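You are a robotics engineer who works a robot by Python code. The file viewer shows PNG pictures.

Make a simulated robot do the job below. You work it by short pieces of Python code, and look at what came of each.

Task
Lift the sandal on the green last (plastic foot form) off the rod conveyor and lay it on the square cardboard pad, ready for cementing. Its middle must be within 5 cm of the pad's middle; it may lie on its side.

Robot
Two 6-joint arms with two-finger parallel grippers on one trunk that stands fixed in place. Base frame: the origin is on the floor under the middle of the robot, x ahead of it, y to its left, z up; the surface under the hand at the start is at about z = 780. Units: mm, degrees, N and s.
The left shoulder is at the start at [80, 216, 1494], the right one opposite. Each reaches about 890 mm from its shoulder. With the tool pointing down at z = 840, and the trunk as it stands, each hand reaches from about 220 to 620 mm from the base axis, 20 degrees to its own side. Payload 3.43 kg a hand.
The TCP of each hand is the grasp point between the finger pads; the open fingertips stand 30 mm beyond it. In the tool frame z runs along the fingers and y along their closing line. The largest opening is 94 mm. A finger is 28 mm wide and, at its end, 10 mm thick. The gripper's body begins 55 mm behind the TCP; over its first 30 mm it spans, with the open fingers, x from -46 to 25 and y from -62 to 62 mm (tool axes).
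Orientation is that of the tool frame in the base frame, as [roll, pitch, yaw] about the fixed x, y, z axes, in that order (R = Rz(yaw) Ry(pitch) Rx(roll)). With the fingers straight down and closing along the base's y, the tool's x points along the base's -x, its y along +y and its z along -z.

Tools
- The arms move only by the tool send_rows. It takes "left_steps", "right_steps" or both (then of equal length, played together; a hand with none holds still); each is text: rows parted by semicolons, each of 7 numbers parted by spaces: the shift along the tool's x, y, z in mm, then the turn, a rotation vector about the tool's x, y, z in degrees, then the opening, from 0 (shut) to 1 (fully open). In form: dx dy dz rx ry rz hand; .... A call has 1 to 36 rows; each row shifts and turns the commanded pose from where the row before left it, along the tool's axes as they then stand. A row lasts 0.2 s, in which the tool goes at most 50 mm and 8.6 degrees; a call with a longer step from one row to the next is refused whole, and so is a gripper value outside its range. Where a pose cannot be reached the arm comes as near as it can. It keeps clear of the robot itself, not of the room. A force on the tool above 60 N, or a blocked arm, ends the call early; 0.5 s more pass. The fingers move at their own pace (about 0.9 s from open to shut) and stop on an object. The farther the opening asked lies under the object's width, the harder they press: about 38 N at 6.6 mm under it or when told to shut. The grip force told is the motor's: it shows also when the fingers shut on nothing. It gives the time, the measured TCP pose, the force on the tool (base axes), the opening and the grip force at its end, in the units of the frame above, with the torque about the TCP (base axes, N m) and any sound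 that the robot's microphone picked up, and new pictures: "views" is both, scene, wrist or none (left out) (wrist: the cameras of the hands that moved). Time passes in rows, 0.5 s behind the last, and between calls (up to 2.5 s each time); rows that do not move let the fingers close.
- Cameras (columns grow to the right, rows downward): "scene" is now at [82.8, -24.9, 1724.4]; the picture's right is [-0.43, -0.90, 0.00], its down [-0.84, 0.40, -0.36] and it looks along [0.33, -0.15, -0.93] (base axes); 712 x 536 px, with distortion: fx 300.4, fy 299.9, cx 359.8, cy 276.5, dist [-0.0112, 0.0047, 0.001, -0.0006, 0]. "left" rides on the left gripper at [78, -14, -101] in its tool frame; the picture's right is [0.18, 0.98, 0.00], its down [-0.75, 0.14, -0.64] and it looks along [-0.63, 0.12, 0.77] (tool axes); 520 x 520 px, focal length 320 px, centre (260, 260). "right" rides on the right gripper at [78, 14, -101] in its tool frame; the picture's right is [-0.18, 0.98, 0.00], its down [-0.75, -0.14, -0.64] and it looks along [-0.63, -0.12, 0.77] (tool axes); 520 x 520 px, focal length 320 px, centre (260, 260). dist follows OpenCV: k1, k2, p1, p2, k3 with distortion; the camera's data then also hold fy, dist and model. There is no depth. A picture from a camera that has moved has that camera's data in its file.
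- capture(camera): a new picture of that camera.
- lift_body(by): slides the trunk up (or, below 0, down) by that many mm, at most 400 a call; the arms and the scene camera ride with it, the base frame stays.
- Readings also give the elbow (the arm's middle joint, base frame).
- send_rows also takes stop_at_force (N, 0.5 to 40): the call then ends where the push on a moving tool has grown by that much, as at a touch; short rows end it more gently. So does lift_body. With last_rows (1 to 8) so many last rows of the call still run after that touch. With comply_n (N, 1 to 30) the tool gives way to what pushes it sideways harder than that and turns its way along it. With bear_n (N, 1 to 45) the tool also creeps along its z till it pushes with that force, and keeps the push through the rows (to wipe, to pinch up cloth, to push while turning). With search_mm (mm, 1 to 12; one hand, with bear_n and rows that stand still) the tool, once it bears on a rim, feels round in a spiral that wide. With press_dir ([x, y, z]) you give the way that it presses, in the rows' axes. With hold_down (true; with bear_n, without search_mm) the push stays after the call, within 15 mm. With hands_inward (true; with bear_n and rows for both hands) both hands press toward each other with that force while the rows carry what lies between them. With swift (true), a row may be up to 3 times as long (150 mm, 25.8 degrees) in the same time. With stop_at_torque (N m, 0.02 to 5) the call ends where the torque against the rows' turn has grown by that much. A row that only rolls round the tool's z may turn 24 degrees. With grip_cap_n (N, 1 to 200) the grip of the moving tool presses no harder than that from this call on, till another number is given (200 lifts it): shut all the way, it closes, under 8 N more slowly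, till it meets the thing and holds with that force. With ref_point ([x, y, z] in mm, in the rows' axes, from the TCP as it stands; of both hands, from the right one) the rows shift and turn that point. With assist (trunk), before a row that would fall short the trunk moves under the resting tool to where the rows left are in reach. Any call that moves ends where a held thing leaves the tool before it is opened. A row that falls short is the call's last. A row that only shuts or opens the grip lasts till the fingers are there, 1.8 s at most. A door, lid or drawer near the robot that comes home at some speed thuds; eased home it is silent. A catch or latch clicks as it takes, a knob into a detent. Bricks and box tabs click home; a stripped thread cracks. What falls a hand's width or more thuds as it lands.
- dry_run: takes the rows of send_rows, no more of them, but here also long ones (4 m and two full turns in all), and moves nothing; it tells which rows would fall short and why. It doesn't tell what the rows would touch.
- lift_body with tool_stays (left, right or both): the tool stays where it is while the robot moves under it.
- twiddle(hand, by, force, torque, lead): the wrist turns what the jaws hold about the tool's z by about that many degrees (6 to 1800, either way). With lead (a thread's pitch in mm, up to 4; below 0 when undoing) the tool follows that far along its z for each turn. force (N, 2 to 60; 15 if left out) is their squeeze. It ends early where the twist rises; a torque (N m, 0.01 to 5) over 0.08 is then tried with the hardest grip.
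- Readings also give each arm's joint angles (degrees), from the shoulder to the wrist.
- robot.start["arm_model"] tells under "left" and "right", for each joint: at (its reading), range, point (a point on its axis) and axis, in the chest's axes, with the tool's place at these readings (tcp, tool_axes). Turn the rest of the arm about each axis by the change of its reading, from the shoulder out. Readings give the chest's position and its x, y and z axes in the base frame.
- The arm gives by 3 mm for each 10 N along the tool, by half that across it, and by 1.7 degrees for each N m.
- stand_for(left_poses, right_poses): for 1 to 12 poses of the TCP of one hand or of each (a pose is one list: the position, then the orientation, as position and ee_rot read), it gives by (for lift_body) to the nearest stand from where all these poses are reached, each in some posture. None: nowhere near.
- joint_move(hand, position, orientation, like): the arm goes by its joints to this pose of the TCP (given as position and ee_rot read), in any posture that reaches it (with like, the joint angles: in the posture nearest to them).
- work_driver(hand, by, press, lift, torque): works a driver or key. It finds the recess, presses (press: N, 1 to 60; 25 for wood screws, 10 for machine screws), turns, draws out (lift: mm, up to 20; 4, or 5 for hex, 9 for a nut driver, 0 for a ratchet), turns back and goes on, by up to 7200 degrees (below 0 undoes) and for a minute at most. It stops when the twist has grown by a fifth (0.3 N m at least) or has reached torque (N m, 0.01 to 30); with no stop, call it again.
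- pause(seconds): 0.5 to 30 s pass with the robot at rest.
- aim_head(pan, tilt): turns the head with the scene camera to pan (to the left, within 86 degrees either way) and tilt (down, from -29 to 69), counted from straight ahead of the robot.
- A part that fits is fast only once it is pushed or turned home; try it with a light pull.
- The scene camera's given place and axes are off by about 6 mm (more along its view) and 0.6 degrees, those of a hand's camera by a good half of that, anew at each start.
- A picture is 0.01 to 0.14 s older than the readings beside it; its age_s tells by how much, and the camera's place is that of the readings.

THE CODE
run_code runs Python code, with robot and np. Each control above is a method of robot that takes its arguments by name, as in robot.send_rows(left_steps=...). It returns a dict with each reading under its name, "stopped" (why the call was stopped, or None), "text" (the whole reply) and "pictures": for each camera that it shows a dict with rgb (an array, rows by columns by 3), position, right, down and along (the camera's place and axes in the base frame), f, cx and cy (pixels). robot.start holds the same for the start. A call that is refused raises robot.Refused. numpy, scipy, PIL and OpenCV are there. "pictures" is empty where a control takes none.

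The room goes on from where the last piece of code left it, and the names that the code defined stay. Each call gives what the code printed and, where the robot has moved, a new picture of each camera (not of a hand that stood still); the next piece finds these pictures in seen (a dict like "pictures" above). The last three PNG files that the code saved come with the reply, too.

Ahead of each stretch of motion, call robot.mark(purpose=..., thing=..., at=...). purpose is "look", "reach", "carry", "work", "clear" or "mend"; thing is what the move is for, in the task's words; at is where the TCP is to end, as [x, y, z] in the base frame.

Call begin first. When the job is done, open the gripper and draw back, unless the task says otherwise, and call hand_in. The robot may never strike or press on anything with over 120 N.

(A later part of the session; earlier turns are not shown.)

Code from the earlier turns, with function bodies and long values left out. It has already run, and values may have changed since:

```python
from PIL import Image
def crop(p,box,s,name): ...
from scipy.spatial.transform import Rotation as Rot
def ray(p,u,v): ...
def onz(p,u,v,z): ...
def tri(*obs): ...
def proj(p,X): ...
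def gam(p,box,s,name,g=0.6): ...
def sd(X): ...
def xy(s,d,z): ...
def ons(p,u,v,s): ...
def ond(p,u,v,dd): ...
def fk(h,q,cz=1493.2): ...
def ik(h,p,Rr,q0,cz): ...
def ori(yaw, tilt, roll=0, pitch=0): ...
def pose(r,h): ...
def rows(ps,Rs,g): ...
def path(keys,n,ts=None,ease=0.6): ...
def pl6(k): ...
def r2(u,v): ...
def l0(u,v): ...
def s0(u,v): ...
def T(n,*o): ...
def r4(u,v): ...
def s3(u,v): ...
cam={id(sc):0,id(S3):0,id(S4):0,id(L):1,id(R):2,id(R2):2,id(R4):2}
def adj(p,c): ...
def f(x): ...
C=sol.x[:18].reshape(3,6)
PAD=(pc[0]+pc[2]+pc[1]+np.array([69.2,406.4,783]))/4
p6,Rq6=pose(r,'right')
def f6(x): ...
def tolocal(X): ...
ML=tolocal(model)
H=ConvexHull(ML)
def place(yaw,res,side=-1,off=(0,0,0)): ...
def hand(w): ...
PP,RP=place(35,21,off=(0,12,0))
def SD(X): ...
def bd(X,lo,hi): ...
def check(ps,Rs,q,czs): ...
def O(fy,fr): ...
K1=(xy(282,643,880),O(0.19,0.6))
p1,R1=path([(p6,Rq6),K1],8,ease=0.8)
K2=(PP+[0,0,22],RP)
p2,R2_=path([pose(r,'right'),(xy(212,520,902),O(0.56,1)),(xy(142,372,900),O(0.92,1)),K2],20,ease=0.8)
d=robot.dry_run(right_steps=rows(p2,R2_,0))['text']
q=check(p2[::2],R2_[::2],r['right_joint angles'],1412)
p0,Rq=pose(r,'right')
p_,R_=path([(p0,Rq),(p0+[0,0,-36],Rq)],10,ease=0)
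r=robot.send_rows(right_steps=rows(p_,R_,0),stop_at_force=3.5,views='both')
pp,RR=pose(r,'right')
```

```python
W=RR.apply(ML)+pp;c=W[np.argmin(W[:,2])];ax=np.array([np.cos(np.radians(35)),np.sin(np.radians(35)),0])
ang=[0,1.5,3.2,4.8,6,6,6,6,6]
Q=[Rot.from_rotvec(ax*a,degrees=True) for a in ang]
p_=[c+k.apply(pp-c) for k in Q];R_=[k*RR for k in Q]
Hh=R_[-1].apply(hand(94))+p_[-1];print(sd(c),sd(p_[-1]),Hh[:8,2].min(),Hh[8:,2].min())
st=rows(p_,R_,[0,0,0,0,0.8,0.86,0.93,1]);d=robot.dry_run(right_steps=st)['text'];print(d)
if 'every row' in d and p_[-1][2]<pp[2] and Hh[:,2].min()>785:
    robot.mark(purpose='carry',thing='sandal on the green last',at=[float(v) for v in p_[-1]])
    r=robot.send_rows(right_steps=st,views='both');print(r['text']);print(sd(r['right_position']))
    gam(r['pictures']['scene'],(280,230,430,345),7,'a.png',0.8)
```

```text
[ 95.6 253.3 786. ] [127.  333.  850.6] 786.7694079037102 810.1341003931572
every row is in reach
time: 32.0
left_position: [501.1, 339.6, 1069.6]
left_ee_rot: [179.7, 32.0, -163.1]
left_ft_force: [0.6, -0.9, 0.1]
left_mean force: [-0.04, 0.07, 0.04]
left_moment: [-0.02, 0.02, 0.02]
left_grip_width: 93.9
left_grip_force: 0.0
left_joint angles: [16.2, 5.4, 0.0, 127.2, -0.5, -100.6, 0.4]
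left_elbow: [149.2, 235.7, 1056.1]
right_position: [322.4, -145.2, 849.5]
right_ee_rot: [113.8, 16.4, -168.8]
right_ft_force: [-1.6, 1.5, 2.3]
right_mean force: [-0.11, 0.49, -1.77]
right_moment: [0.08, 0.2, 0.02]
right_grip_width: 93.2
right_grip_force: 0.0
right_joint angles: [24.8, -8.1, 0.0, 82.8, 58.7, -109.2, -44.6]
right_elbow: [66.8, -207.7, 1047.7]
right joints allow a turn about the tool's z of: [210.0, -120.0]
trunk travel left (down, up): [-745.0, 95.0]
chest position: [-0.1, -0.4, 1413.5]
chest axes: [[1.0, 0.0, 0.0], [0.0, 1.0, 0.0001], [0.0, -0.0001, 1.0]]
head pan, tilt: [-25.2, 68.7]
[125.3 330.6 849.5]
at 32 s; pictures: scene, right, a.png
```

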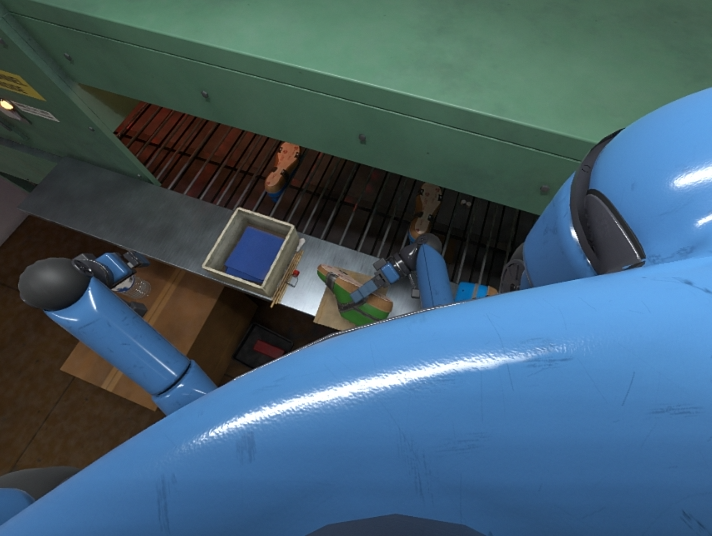

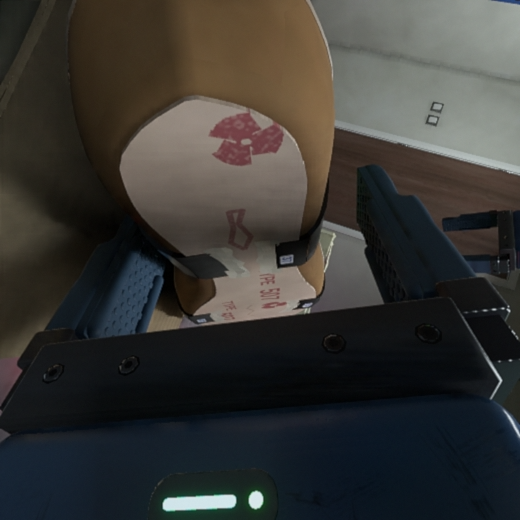

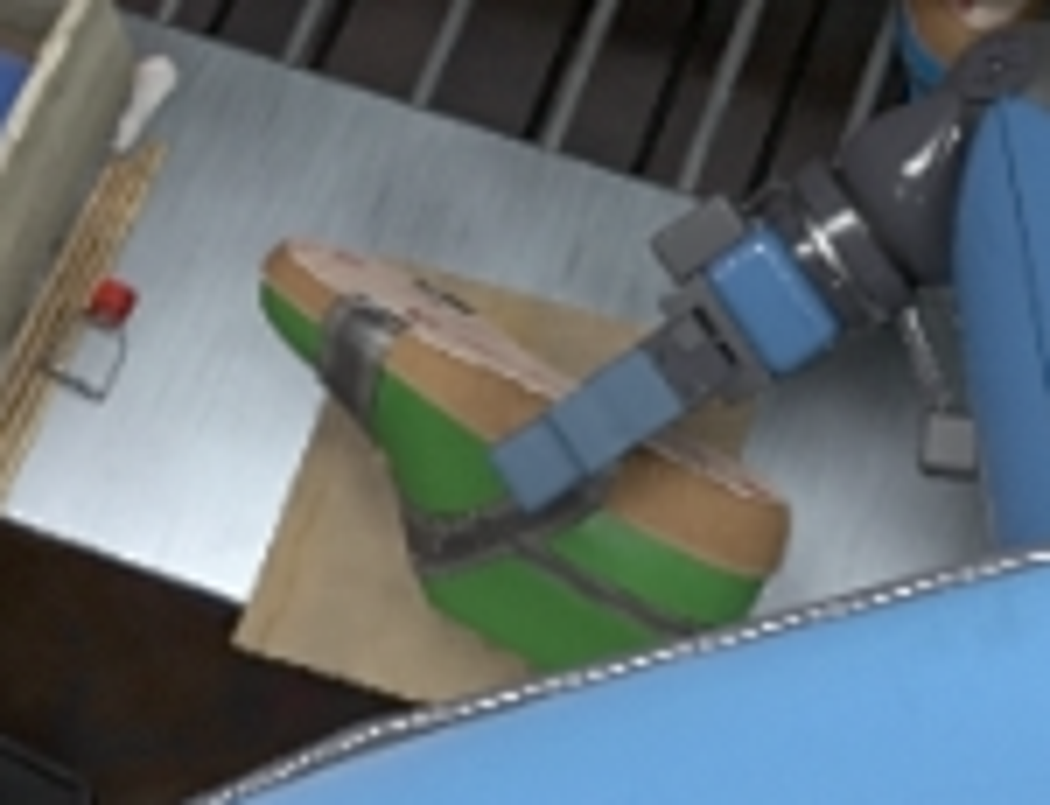

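```python
pp,RR=pose(r,'right');tipL=np.array([0,-52,30.]);tp=pp+RR.apply(tipL)
hz=-RR.apply([0,0,1.]);hz[2]=0;hz/=np.linalg.norm(hz)
def kk(a,sh):
    Rn=Rot.from_rotvec(-ax*a,degrees=True)*RR;return tp+sh-Rn.apply(tipL),Rn
k1=kk(10,hz*4+[0,0,2]);k2=kk(19,hz*16+[0,0,7])
k3=(k2[0]-k2[1].apply([0,0,55.]),k2[1])
k4=(xy(60,400,925),Rot.from_rotvec(ax*14,degrees=True)*k2[1])
p_,R_=path([(pp,RR),k1,k2,k3,k4],14,ts=np.array([0,3,6,10,14])/14,ease=0)
restp,restR=place(35,0,off=(3,12,0))
def clear(p,Rr,sp,sR):
    F=np.array([[x,y,z] for x in(-12,0,12) for y in(-47,47) for z in(-40,-20,0,15,28)])
    X=sR.inv().apply(Rr.apply(F)+p-sp);dd=(X@H.equations[:,:3].T+H.equations[:,3]).max(1)
    return round(dd[F[:,1]<0].min()),round(dd[F[:,1]>0].min())
check(p_,R_,r['right_joint angles'],1413)
print([clear(a,b,restp,restR) for a,b in zip(p_,R_)]);print([clear(a,b,*place(35,10,off=(3,12,0))) for a,b in zip(p_,R_)])
print([round((b.apply(hand(94))+a)[:,2].min()) for a,b in zip(p_,R_)])
print(robot.dry_run(right_steps=rows(p_,R_,1))['text'])
```

```text
[125. 331. 850.] [  25.   -8.    0.   83.   59. -109.  -45.] 0 hood 194 elb [-100.  195. 1049.] ledge 2 box 106 vial 56 low 785
[126. 328. 850.] [  24.  -10.    0.   86.   57. -108.  -45.] 0 hood 189 elb [-104.  186. 1050.] ledge 0 box 105 vial 55 low 781
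[125. 325. 850.] [  23.  -11.    0.   89.   55. -106.  -46.] 0 hood 184 elb [-108.  177. 1051.] ledge 0 box 105 vial 56 low 777
[124. 324. 850.] [  23.  -13.    0.   92.   54. -104.  -46.] 0 hood 178 elb [-112.  168. 1052.] ledge 0 box 106 vial 57 low 774
[123. 323. 851.] [  22.  -14.    0.   95.   52. -103.  -47.] 0 hood 172 elb [-115.  161. 1053.] ledge 0 box 108 vial 58 low 772
[121. 323. 852.] [  22.  -15.    0.   97.   50. -102.  -47.] 0 hood 167 elb [-119.  154. 1054.] ledge 0 box 110 vial 60 low 770
[118. 324. 853.] [  22.  -17.    0.  100.   49. -101.  -48.] 0 hood 162 elb [-122.  147. 1055.] ledge 0 box 112 vial 63 low 768
[113. 328. 858.] [  23.  -16.    0.  100.   48. -102.  -48.] 0 hood 157 elb [-120.  147. 1055.] ledge 0 box 117 vial 69 low 773
[105. 336. 867.] [  26.  -16.    0.  102.   48. -105.  -49.] 0 hood 145 elb [-117.  148. 1055.] ledge 0 box 125 vial 81 low 782
[ 96. 345. 877.] [  28.  -16.    0.  103.   48. -109.  -49.] 0 hood 132 elb [-113.  151. 1054.] ledge 9 box 135 vial 96 low 792
[ 86. 354. 887.] [  31.  -15.    0.  105.   48. -112.  -49.] 0 hood 119 elb [-109.  155. 1053.] ledge 20 box 145 vial 108 low 803
[ 79. 363. 896.] [  33.  -13.    0.  103.   49. -115.  -48.] 5 hood 114 elb [-104.  165. 1052.] ledge 32 box 155 vial 120 low 815
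[ 72. 374. 906.] [  35.  -12.    0.  102.   51. -115.  -46.] 19 hood 113 elb [-102.  170. 1051.] ledge 44 box 163 vial 133 low 827
[ 66. 387. 915.] [  36.  -11.    0.  101.   53. -115.  -44.] 33 hood 113 elb [-100.  178. 1050.] ledge 58 box 172 vial 146 low 841
[ 60. 400. 925.] [  37.   -9.    0.   99.   56. -115.  -42.] 47 hood 113 elb [ -98.  188. 1050.] ledge 71 box 179 vial 160 low 854
[(-17, 31), (-18, 34), (-19, 35), (-20, 35), (-19, 35), (-18, 33), (-16, 32), (-14, 33), (-10, 36), (4, 39), (16, 43), (26, 52), (37, 68), (49, 84), (63, 101)]
[(-5, 15), (-6, 18), (-6, 19), (-6, 20), (-7, 21), (-7, 22), (-4, 21), (-2, 21), (2, 22), (8, 24), (17, 32), (28, 46), (39, 60), (52, 74), (66, 90)]
[786, 786, 787, 788, 789, 790, 793, 797, 806, 817, 827, 835, 843, 852, 861]
right hand would fall short: row 11, 12, 13, 14 (row 11: joint 5 at its end (1 is at the shoulder); short by 3.0 mm and 1.0 degrees; the last pose is in reach with the trunk moved by -550.0 mm; with assist the robot looks for a place from which the rows are in reach)
at 32 s; pictures: scene
```

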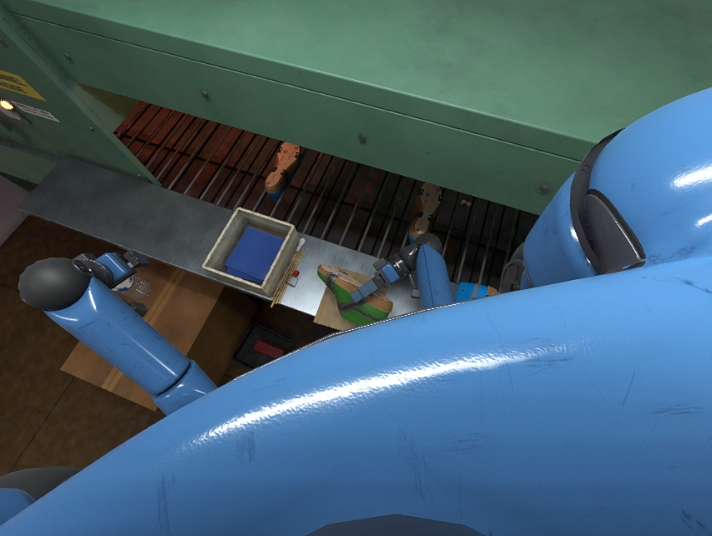

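```python
k1=kk(9,hz*5+[0,0,2]);k2=kk(17,hz*22+[0,0,5])
k3=kk(19,hz*55+[0,0,35]);k3=(k3[0],Rot.from_euler('z',-6,degrees=True)*k3[1])
k4=(xy(55,385,955),Rot.from_euler('z',-35,degrees=True)*kk(19,hz)[1])
p_,R_=path([(pp,RR),k1,k2,k3,k4],15,ts=np.array([0,3,6,10,15])/15,ease=0)
check(p_,R_,r['right_joint angles'],1413)
print([clear(a,b,restp,restR) for a,b in zip(p_,R_)]);print([clear(a,b,*place(35,10,off=(3,12,0))) for a,b in zip(p_,R_)])
print([round((b.apply(hand(94))+a)[:,2].min()) for a,b in zip(p_,R_)])
print(robot.dry_run(right_steps=rows(p_,R_,1))['text'])
```

```text
[125. 331. 850.] [  25.   -8.    0.   83.   59. -109.  -45.] 0 hood 194 elb [-100.  195. 1049.] ledge 2 box 106 vial 56 low 785
[125. 328. 850.] [  24.  -10.    0.   86.   57. -108.  -45.] 0 hood 189 elb [-104.  187. 1050.] ledge 0 box 106 vial 56 low 782
[125. 327. 850.] [  24.  -11.    0.   89.   56. -106.  -45.] 0 hood 184 elb [-107.  179. 1050.] ledge 0 box 106 vial 57 low 778
[124. 326. 851.] [  23.  -12.    0.   91.   54. -105.  -46.] 0 hood 179 elb [-110.  171. 1051.] ledge 0 box 107 vial 57 low 775
[121. 326. 851.] [  23.  -13.    0.   94.   53. -104.  -47.] 0 hood 174 elb [-113.  165. 1052.] ledge 0 box 109 vial 59 low 773
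[118. 328. 851.] [  24.  -14.    0.   96.   51. -104.  -48.] 0 hood 168 elb [-115.  159. 1053.] ledge 0 box 113 vial 63 low 771
[114. 331. 852.] [  24.  -15.    0.   98.   49. -103.  -49.] 0 hood 163 elb [-116.  155. 1054.] ledge 0 box 117 vial 67 low 769
[110. 335. 855.] [  25.  -16.    0.   99.   49. -103.  -48.] 0 hood 159 elb [-116.  151. 1054.] ledge 0 box 121 vial 73 low 771
[105. 341. 862.] [  27.  -16.    0.  101.   49. -104.  -48.] 0 hood 151 elb [-115.  148. 1055.] ledge 0 box 127 vial 83 low 778
[ 99. 347. 871.] [  29.  -16.    0.  103.   49. -105.  -47.] 0 hood 141 elb [-113.  145. 1055.] ledge 4 box 134 vial 94 low 787
[ 93. 354. 881.] [  31.  -17.    0.  105.   49. -107.  -46.] 0 hood 130 elb [-111.  143. 1055.] ledge 13 box 142 vial 105 low 796
[ 86. 360. 892.] [  34.  -19.    0.  108.   50. -106.  -43.] 0 hood 124 elb [-110.  130. 1058.] ledge 24 box 154 vial 124 low 807
[ 79. 366. 905.] [  38.  -20.    0.  112.   50. -105.  -40.] 0 hood 118 elb [-107.  118. 1061.] ledge 37 box 169 vial 146 low 820
[ 72. 372. 920.] [  41.  -22.    0.  116.   51. -104.  -37.] 0 hood 113 elb [-102.  107. 1064.] ledge 52 box 188 vial 172 low 835
[ 64. 379. 937.] [  44.  -24.    0.  120.   52. -104.  -33.] 0 hood 110 elb [ -96.   96. 1067.] ledge 69 box 206 vial 200 low 852
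[ 55. 385. 955.] [  48.  -25.    0.  124.   52. -104.  -29.] 0 hood 110 elb [ -90.   87. 1070.] ledge 87 box 228 vial 225 low 870
[(-17, 31), (-18, 33), (-19, 35), (-20, 35), (-18, 34), (-14, 31), (-10, 28), (-6, 28), (-3, 29), (4, 33), (14, 37), (25, 42), (36, 55), (48, 72), (60, 91), (76, 111)]
[(-5, 15), (-6, 17), (-5, 19), (-6, 20), (-7, 20), (-3, 18), (1, 16), (5, 14), (9, 14), (12, 17), (17, 24), (26, 35), (39, 48), (52, 64), (66, 81), (82, 102)]
[786, 786, 787, 788, 788, 789, 791, 794, 801, 811, 821, 832, 845, 860, 876, 895]
right hand would fall short: row 11, 12, 13, 14, 15 (row 11: the arm would meet the robot's body; short by 10.0 mm and 4.0 degrees; the last pose is in reach with the trunk moved by -550.0 mm; with assist the robot looks for a place from which the rows are in reach)
at 32 s; pictures: scene
```

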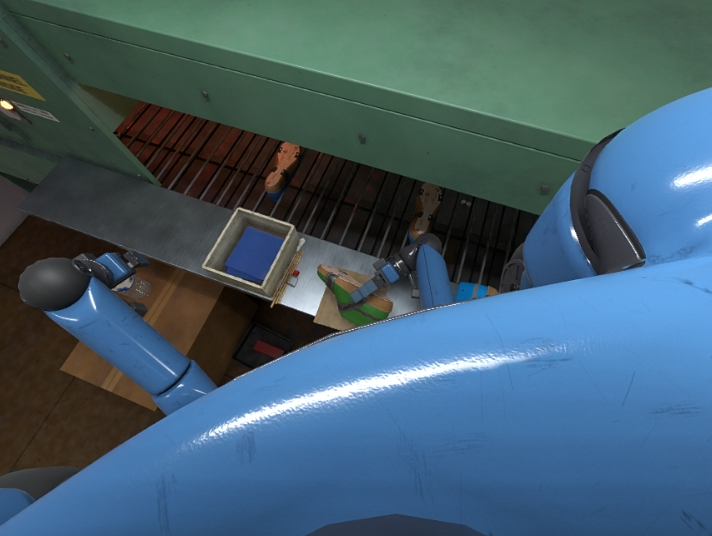

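```python
cands=[]
for s_,d_,z_,yw in [(100,440,925,-35),(110,445,925,-40),(95,430,930,-30),(120,450,925,-35),(110,420,950,-35)]:
    k3=kk(19,hz*55+xy(6,5,35));k3=(k3[0],Rot.from_euler('z',-4,degrees=True)*k3[1])
    k4=(xy(s_,d_,z_),Rot.from_euler('z',yw,degrees=True)*kk(19,hz)[1])
    p_,R_=path([(pp,RR),k1,k2,k3,k4],15,ts=np.array([0,3,6,10,15])/15,ease=0);cands.append((p_,R_))
    check(p_[-3::2],R_[-3::2],r['right_joint angles'],1413)
    print([clear(a,b,restp,restR) for a,b in zip(p_[8:],R_[8:])])
    print(robot.dry_run(right_steps=rows(p_,R_,1))['text'][:120]);print()
```

```text
[ 96. 400. 906.] [  36.  -17.    0.  110.   51. -100.  -35.] 0 hood 105 elb [-106.  141. 1056.] ledge 39 box 162 vial 164 low 822
[100. 440. 925.] [ 37. -16.   0. 112.  52. -94. -25.] 0 hood 86 elb [-104.  145. 1055.] ledge 57 box 192 vial 186 low 840
[(-3, 30), (6, 32), (18, 34), (31, 38), (47, 48), (66, 59), (86, 74), (108, 89)]
right hand would fall short: row 12, 13, 14 (row 12: the arm would meet the robot's body; short by 3.0 mm and 1.0 degree

[100. 403. 906.] [ 35. -18.   0. 110.  51. -97. -33.] 0 hood 108 elb [-108.  136. 1057.] ledge 39 box 161 vial 167 low 822
[110. 445. 925.] [ 35. -17.   0. 113.  51. -88. -21.] 0 hood 91 elb [-108.  138. 1056.] ledge 57 box 196 vial 174 low 840
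[(-3, 30), (6, 32), (18, 34), (31, 38), (48, 48), (67, 59), (88, 74), (110, 90)]
right hand would fall short: row 12, 13, 14 (row 12: the arm would meet the robot's body; short by 10.0 mm and 4.0 degre

[ 94. 396. 909.] [  36.  -16.    0.  110.   51. -103.  -36.] 0 hood 101 elb [-106.  144. 1055.] ledge 41 box 160 vial 157 low 824
[ 95. 430. 930.] [ 38. -16.   0. 113.  52. -99. -28.] 0 hood 80 elb [-103.  148. 1054.] ledge 62 box 184 vial 191 low 845
[(-3, 29), (6, 32), (18, 34), (31, 39), (46, 50), (63, 61), (81, 75), (101, 91)]
right hand would fall short: row 13, 14 (row 13: the arm would meet the robot's body; short by 8.0 mm and 2.0 degrees; t

[104. 405. 906.] [ 34. -16.   0. 109.  51. -99. -33.] 0 hood 103 elb [-107.  147. 1055.] ledge 39 box 153 vial 161 low 822
[120. 450. 925.] [ 33. -14.   0. 111.  51. -91. -22.] 0 hood 81 elb [-106.  159. 1053.] ledge 57 box 179 vial 169 low 840
[(-3, 30), (6, 32), (18, 34), (31, 38), (48, 48), (68, 59), (90, 73), (114, 89)]
every row is in reach

[101. 391. 918.] [  34.  -18.    0.  113.   52. -100.  -32.] 0 hood 100 elb [-110.  133. 1057.] ledge 50 box 158 vial 160 low 833
[110. 420. 950.] [ 34. -19.   0. 119.  51. -94. -20.] 0 hood 81 elb [-111.  129. 1058.] ledge 82 box 183 vial 178 low 865
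[(-2, 29), (6, 31), (18, 34), (30, 40), (44, 53), (60, 67), (77, 84), (95, 103)]
right hand would fall short: row 12, 13, 14, 15 (row 12: the arm would meet the robot's body; short by 6.0 mm and 2.0 de
at 32 s; pictures: scene
```

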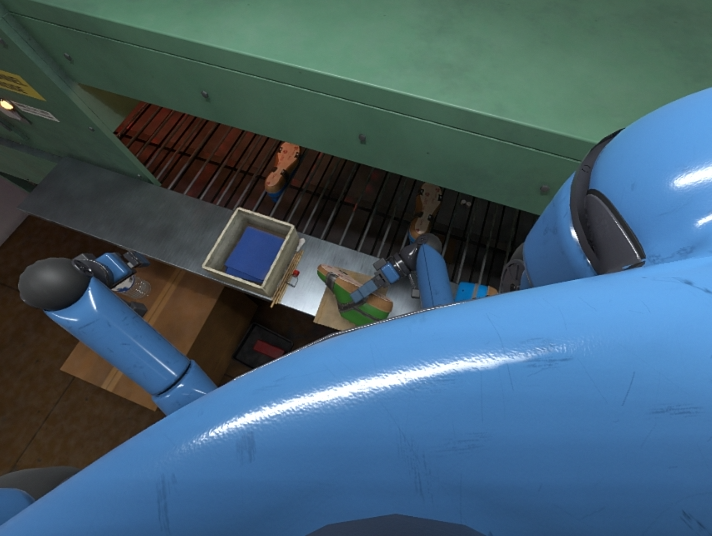

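```python
p_,R_=cands[3]
robot.mark(purpose='clear',thing='sandal on the green last',at=[float(v) for v in p_[-1]])
r=robot.send_rows(right_steps=rows(p_,R_,1),views='both');print(r['text']);print(sd(r['right_position']))
P8=r['pictures'];S8=P8['scene'];R8=P8['right'];cam[id(S8)]=0;cam[id(R8)]=2
gam(S8,(280,230,430,345),7,'a.png',0.8)
gam(R8,(0,0,520,360),2,'b.png',0.8)
```

```text
time: 36.0
left_position: [501.3, 339.8, 1069.6]
left_ee_rot: [179.7, 32.0, -163.1]
left_ft_force: [-0.7, -0.2, -0.1]
left_moment: [0.0, 0.0, 0.0]
left_grip_width: 93.9
left_grip_force: 0.1
left_joint angles: [16.2, 5.4, 0.0, 127.2, -0.5, -100.7, 0.4]
left_elbow: [149.2, 235.7, 1056.1]
right_position: [403.8, -234.3, 924.5]
right_ee_rot: [132.9, 23.3, 162.9]
right_ft_force: [0.1, 0.4, 0.1]
right_moment: [0.01, -0.01, 0.03]
right_grip_width: 93.1
right_grip_force: 0.2
right_joint angles: [32.8, -13.7, 0.0, 110.3, 51.1, -90.6, -22.3]
right_elbow: [37.8, -187.7, 1053.4]
right joints allow a turn about the tool's z of: [190.0, -150.0]
trunk travel left (down, up): [-745.0, 95.0]
chest position: [0.2, -0.3, 1413.5]
chest axes: [[1.0, 0.0, -0.0002], [0.0, 1.0, 0.0], [0.0002, 0.0, 1.0]]
head pan, tilt: [-25.2, 68.7]
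[119.9 451.2 924.5]
at 36 s; pictures: scene, right, a.png, b.png
```

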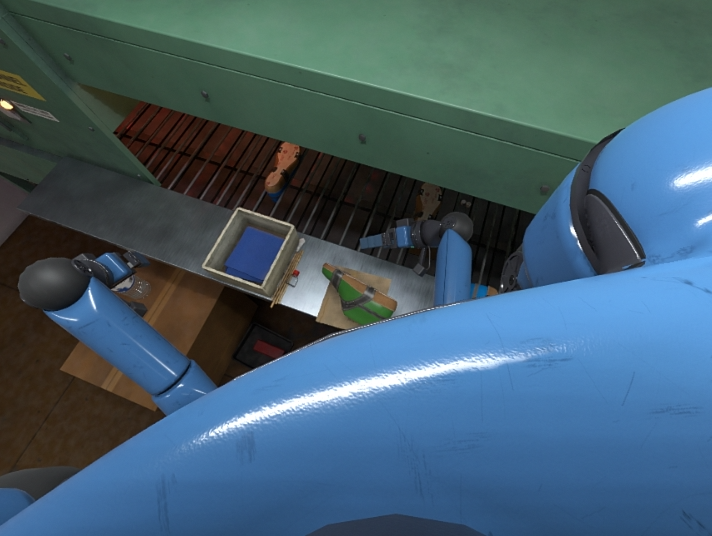

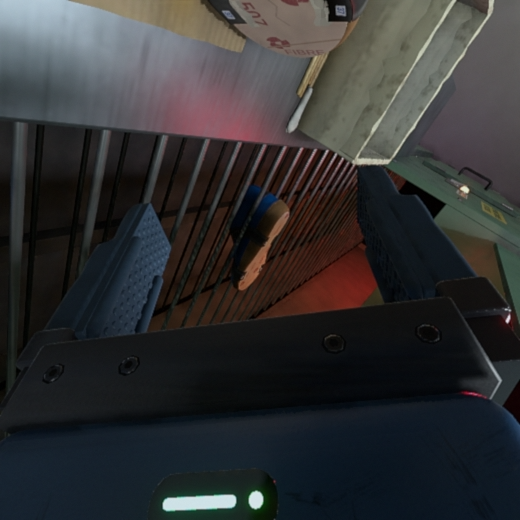

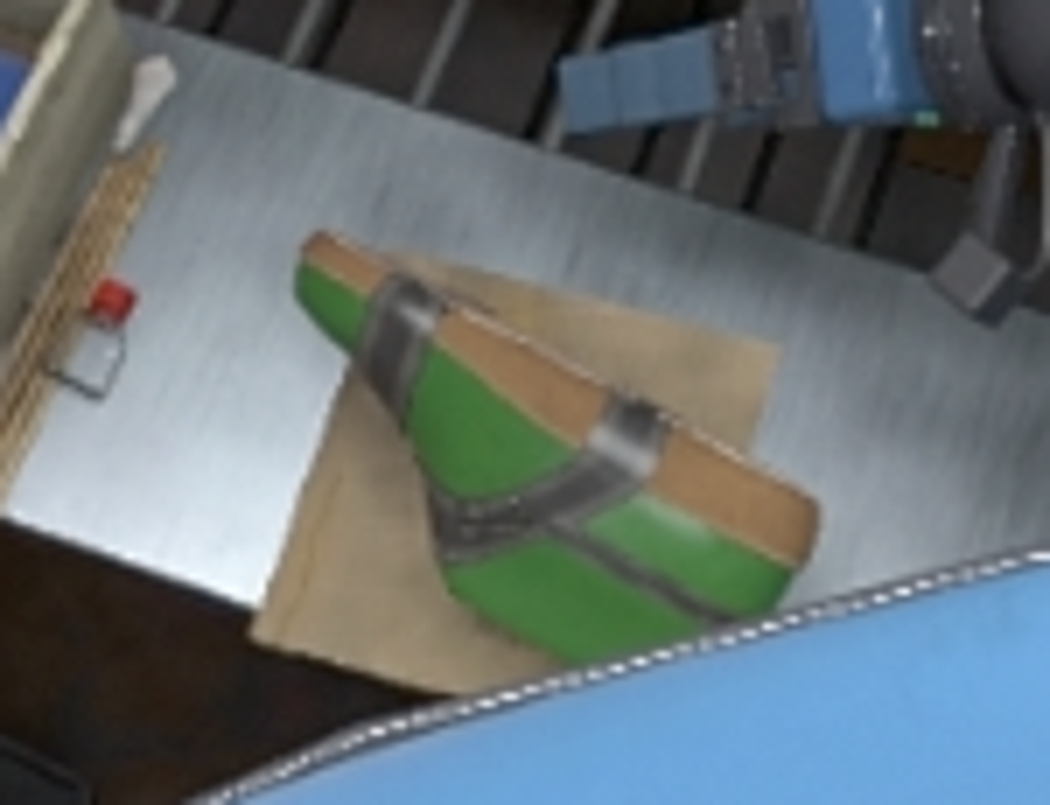

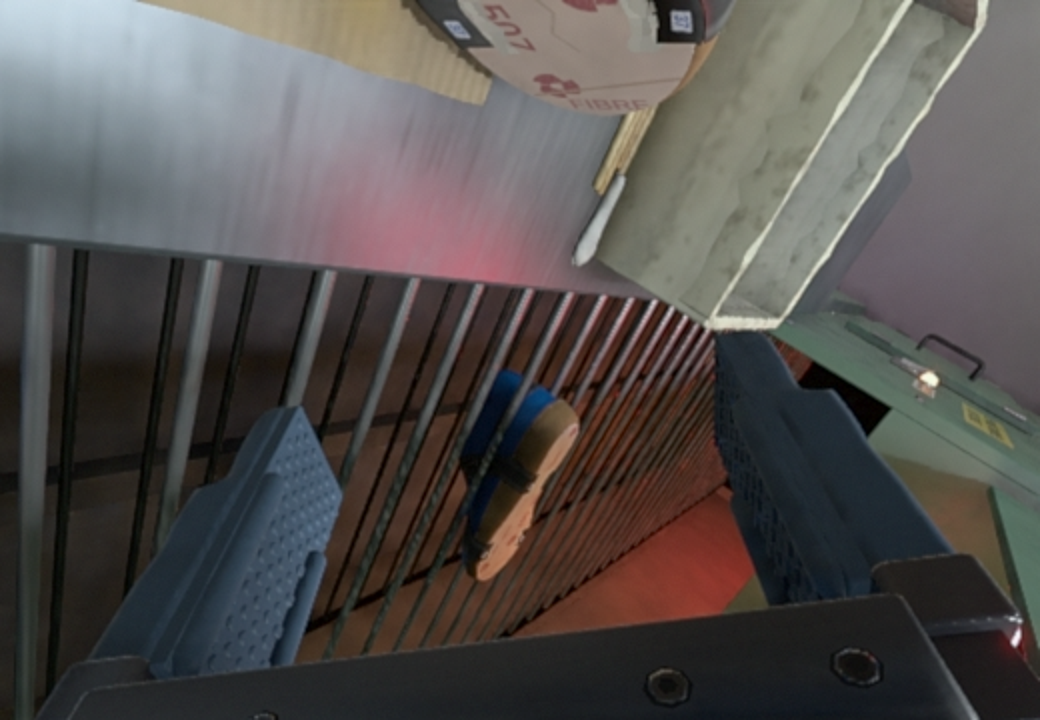

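```python
AS8=adj(S8,C);A8=adj(R8,C)
def g8(u,v,z): return sd(onz(AS8,280+u/7,230+v/7,z))
c1,c2=g8(249,637,783),g8(780,346,783);pm=(c1+c2)/2
print('pad corners',c1,c2,sd(onz(A8,241.5,52,783)),'middle',pm,'moved',pm-PAD)
toe,heel=g8(298,265,828),g8(800,568,822);print('toe',toe,'heel',heel,'len',np.linalg.norm(toe-heel))
m=(toe+heel)/2;m2=(g8(565,375,835)+g8(450,590,800))/2
print('sandal middle',m,np.linalg.norm((m-pm)[:2]),np.linalg.norm((m-PAD)[:2]),'with last',m2,np.linalg.norm((m2-pm)[:2]))
r9=robot.pause(seconds=2);S9=robot.capture(camera='scene')['pictures']['scene']
gam(S9,(280,230,430,345),7,'a.png',0.8)
```

```text
pad corners [232.7 214.8 783. ] [ 65.2 413.9 783. ] [248.3 399.9 783. ] middle [149.  314.4 783. ] moved [-4.3  6.5  0. ]
toe [266.2 361.2 828. ] heel [ 27.3 310.2 822. ] len 244.34896792804278
sandal middle [146.8 335.7 825. ] 21.492234213765865 28.588103865872736 with last [151.  304.7 817.5] 9.865305632760986
at 38 s; pictures: scene, a.png
```

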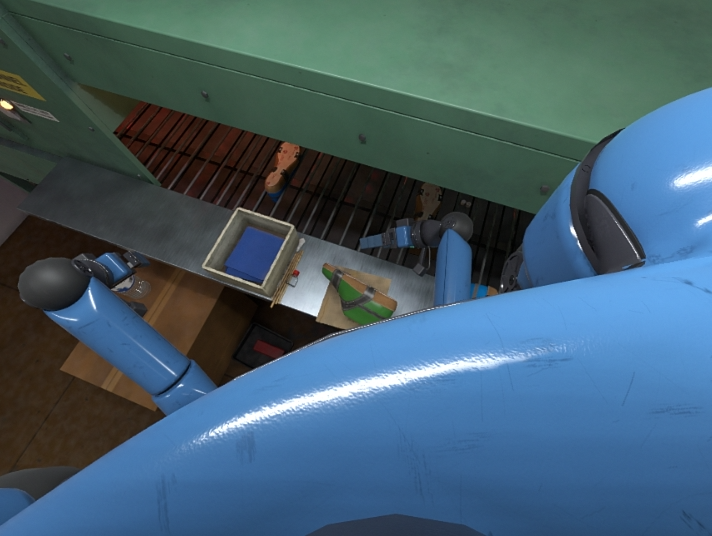

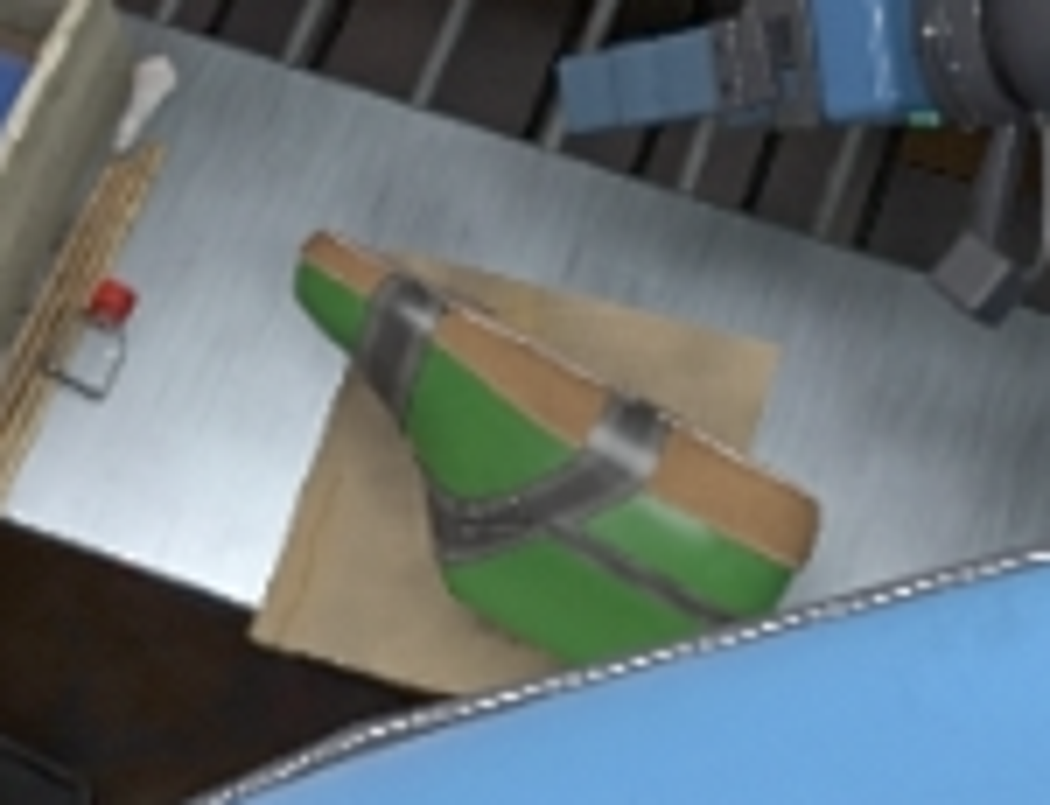

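Request:
hand_in()

```text
Handed in.
```

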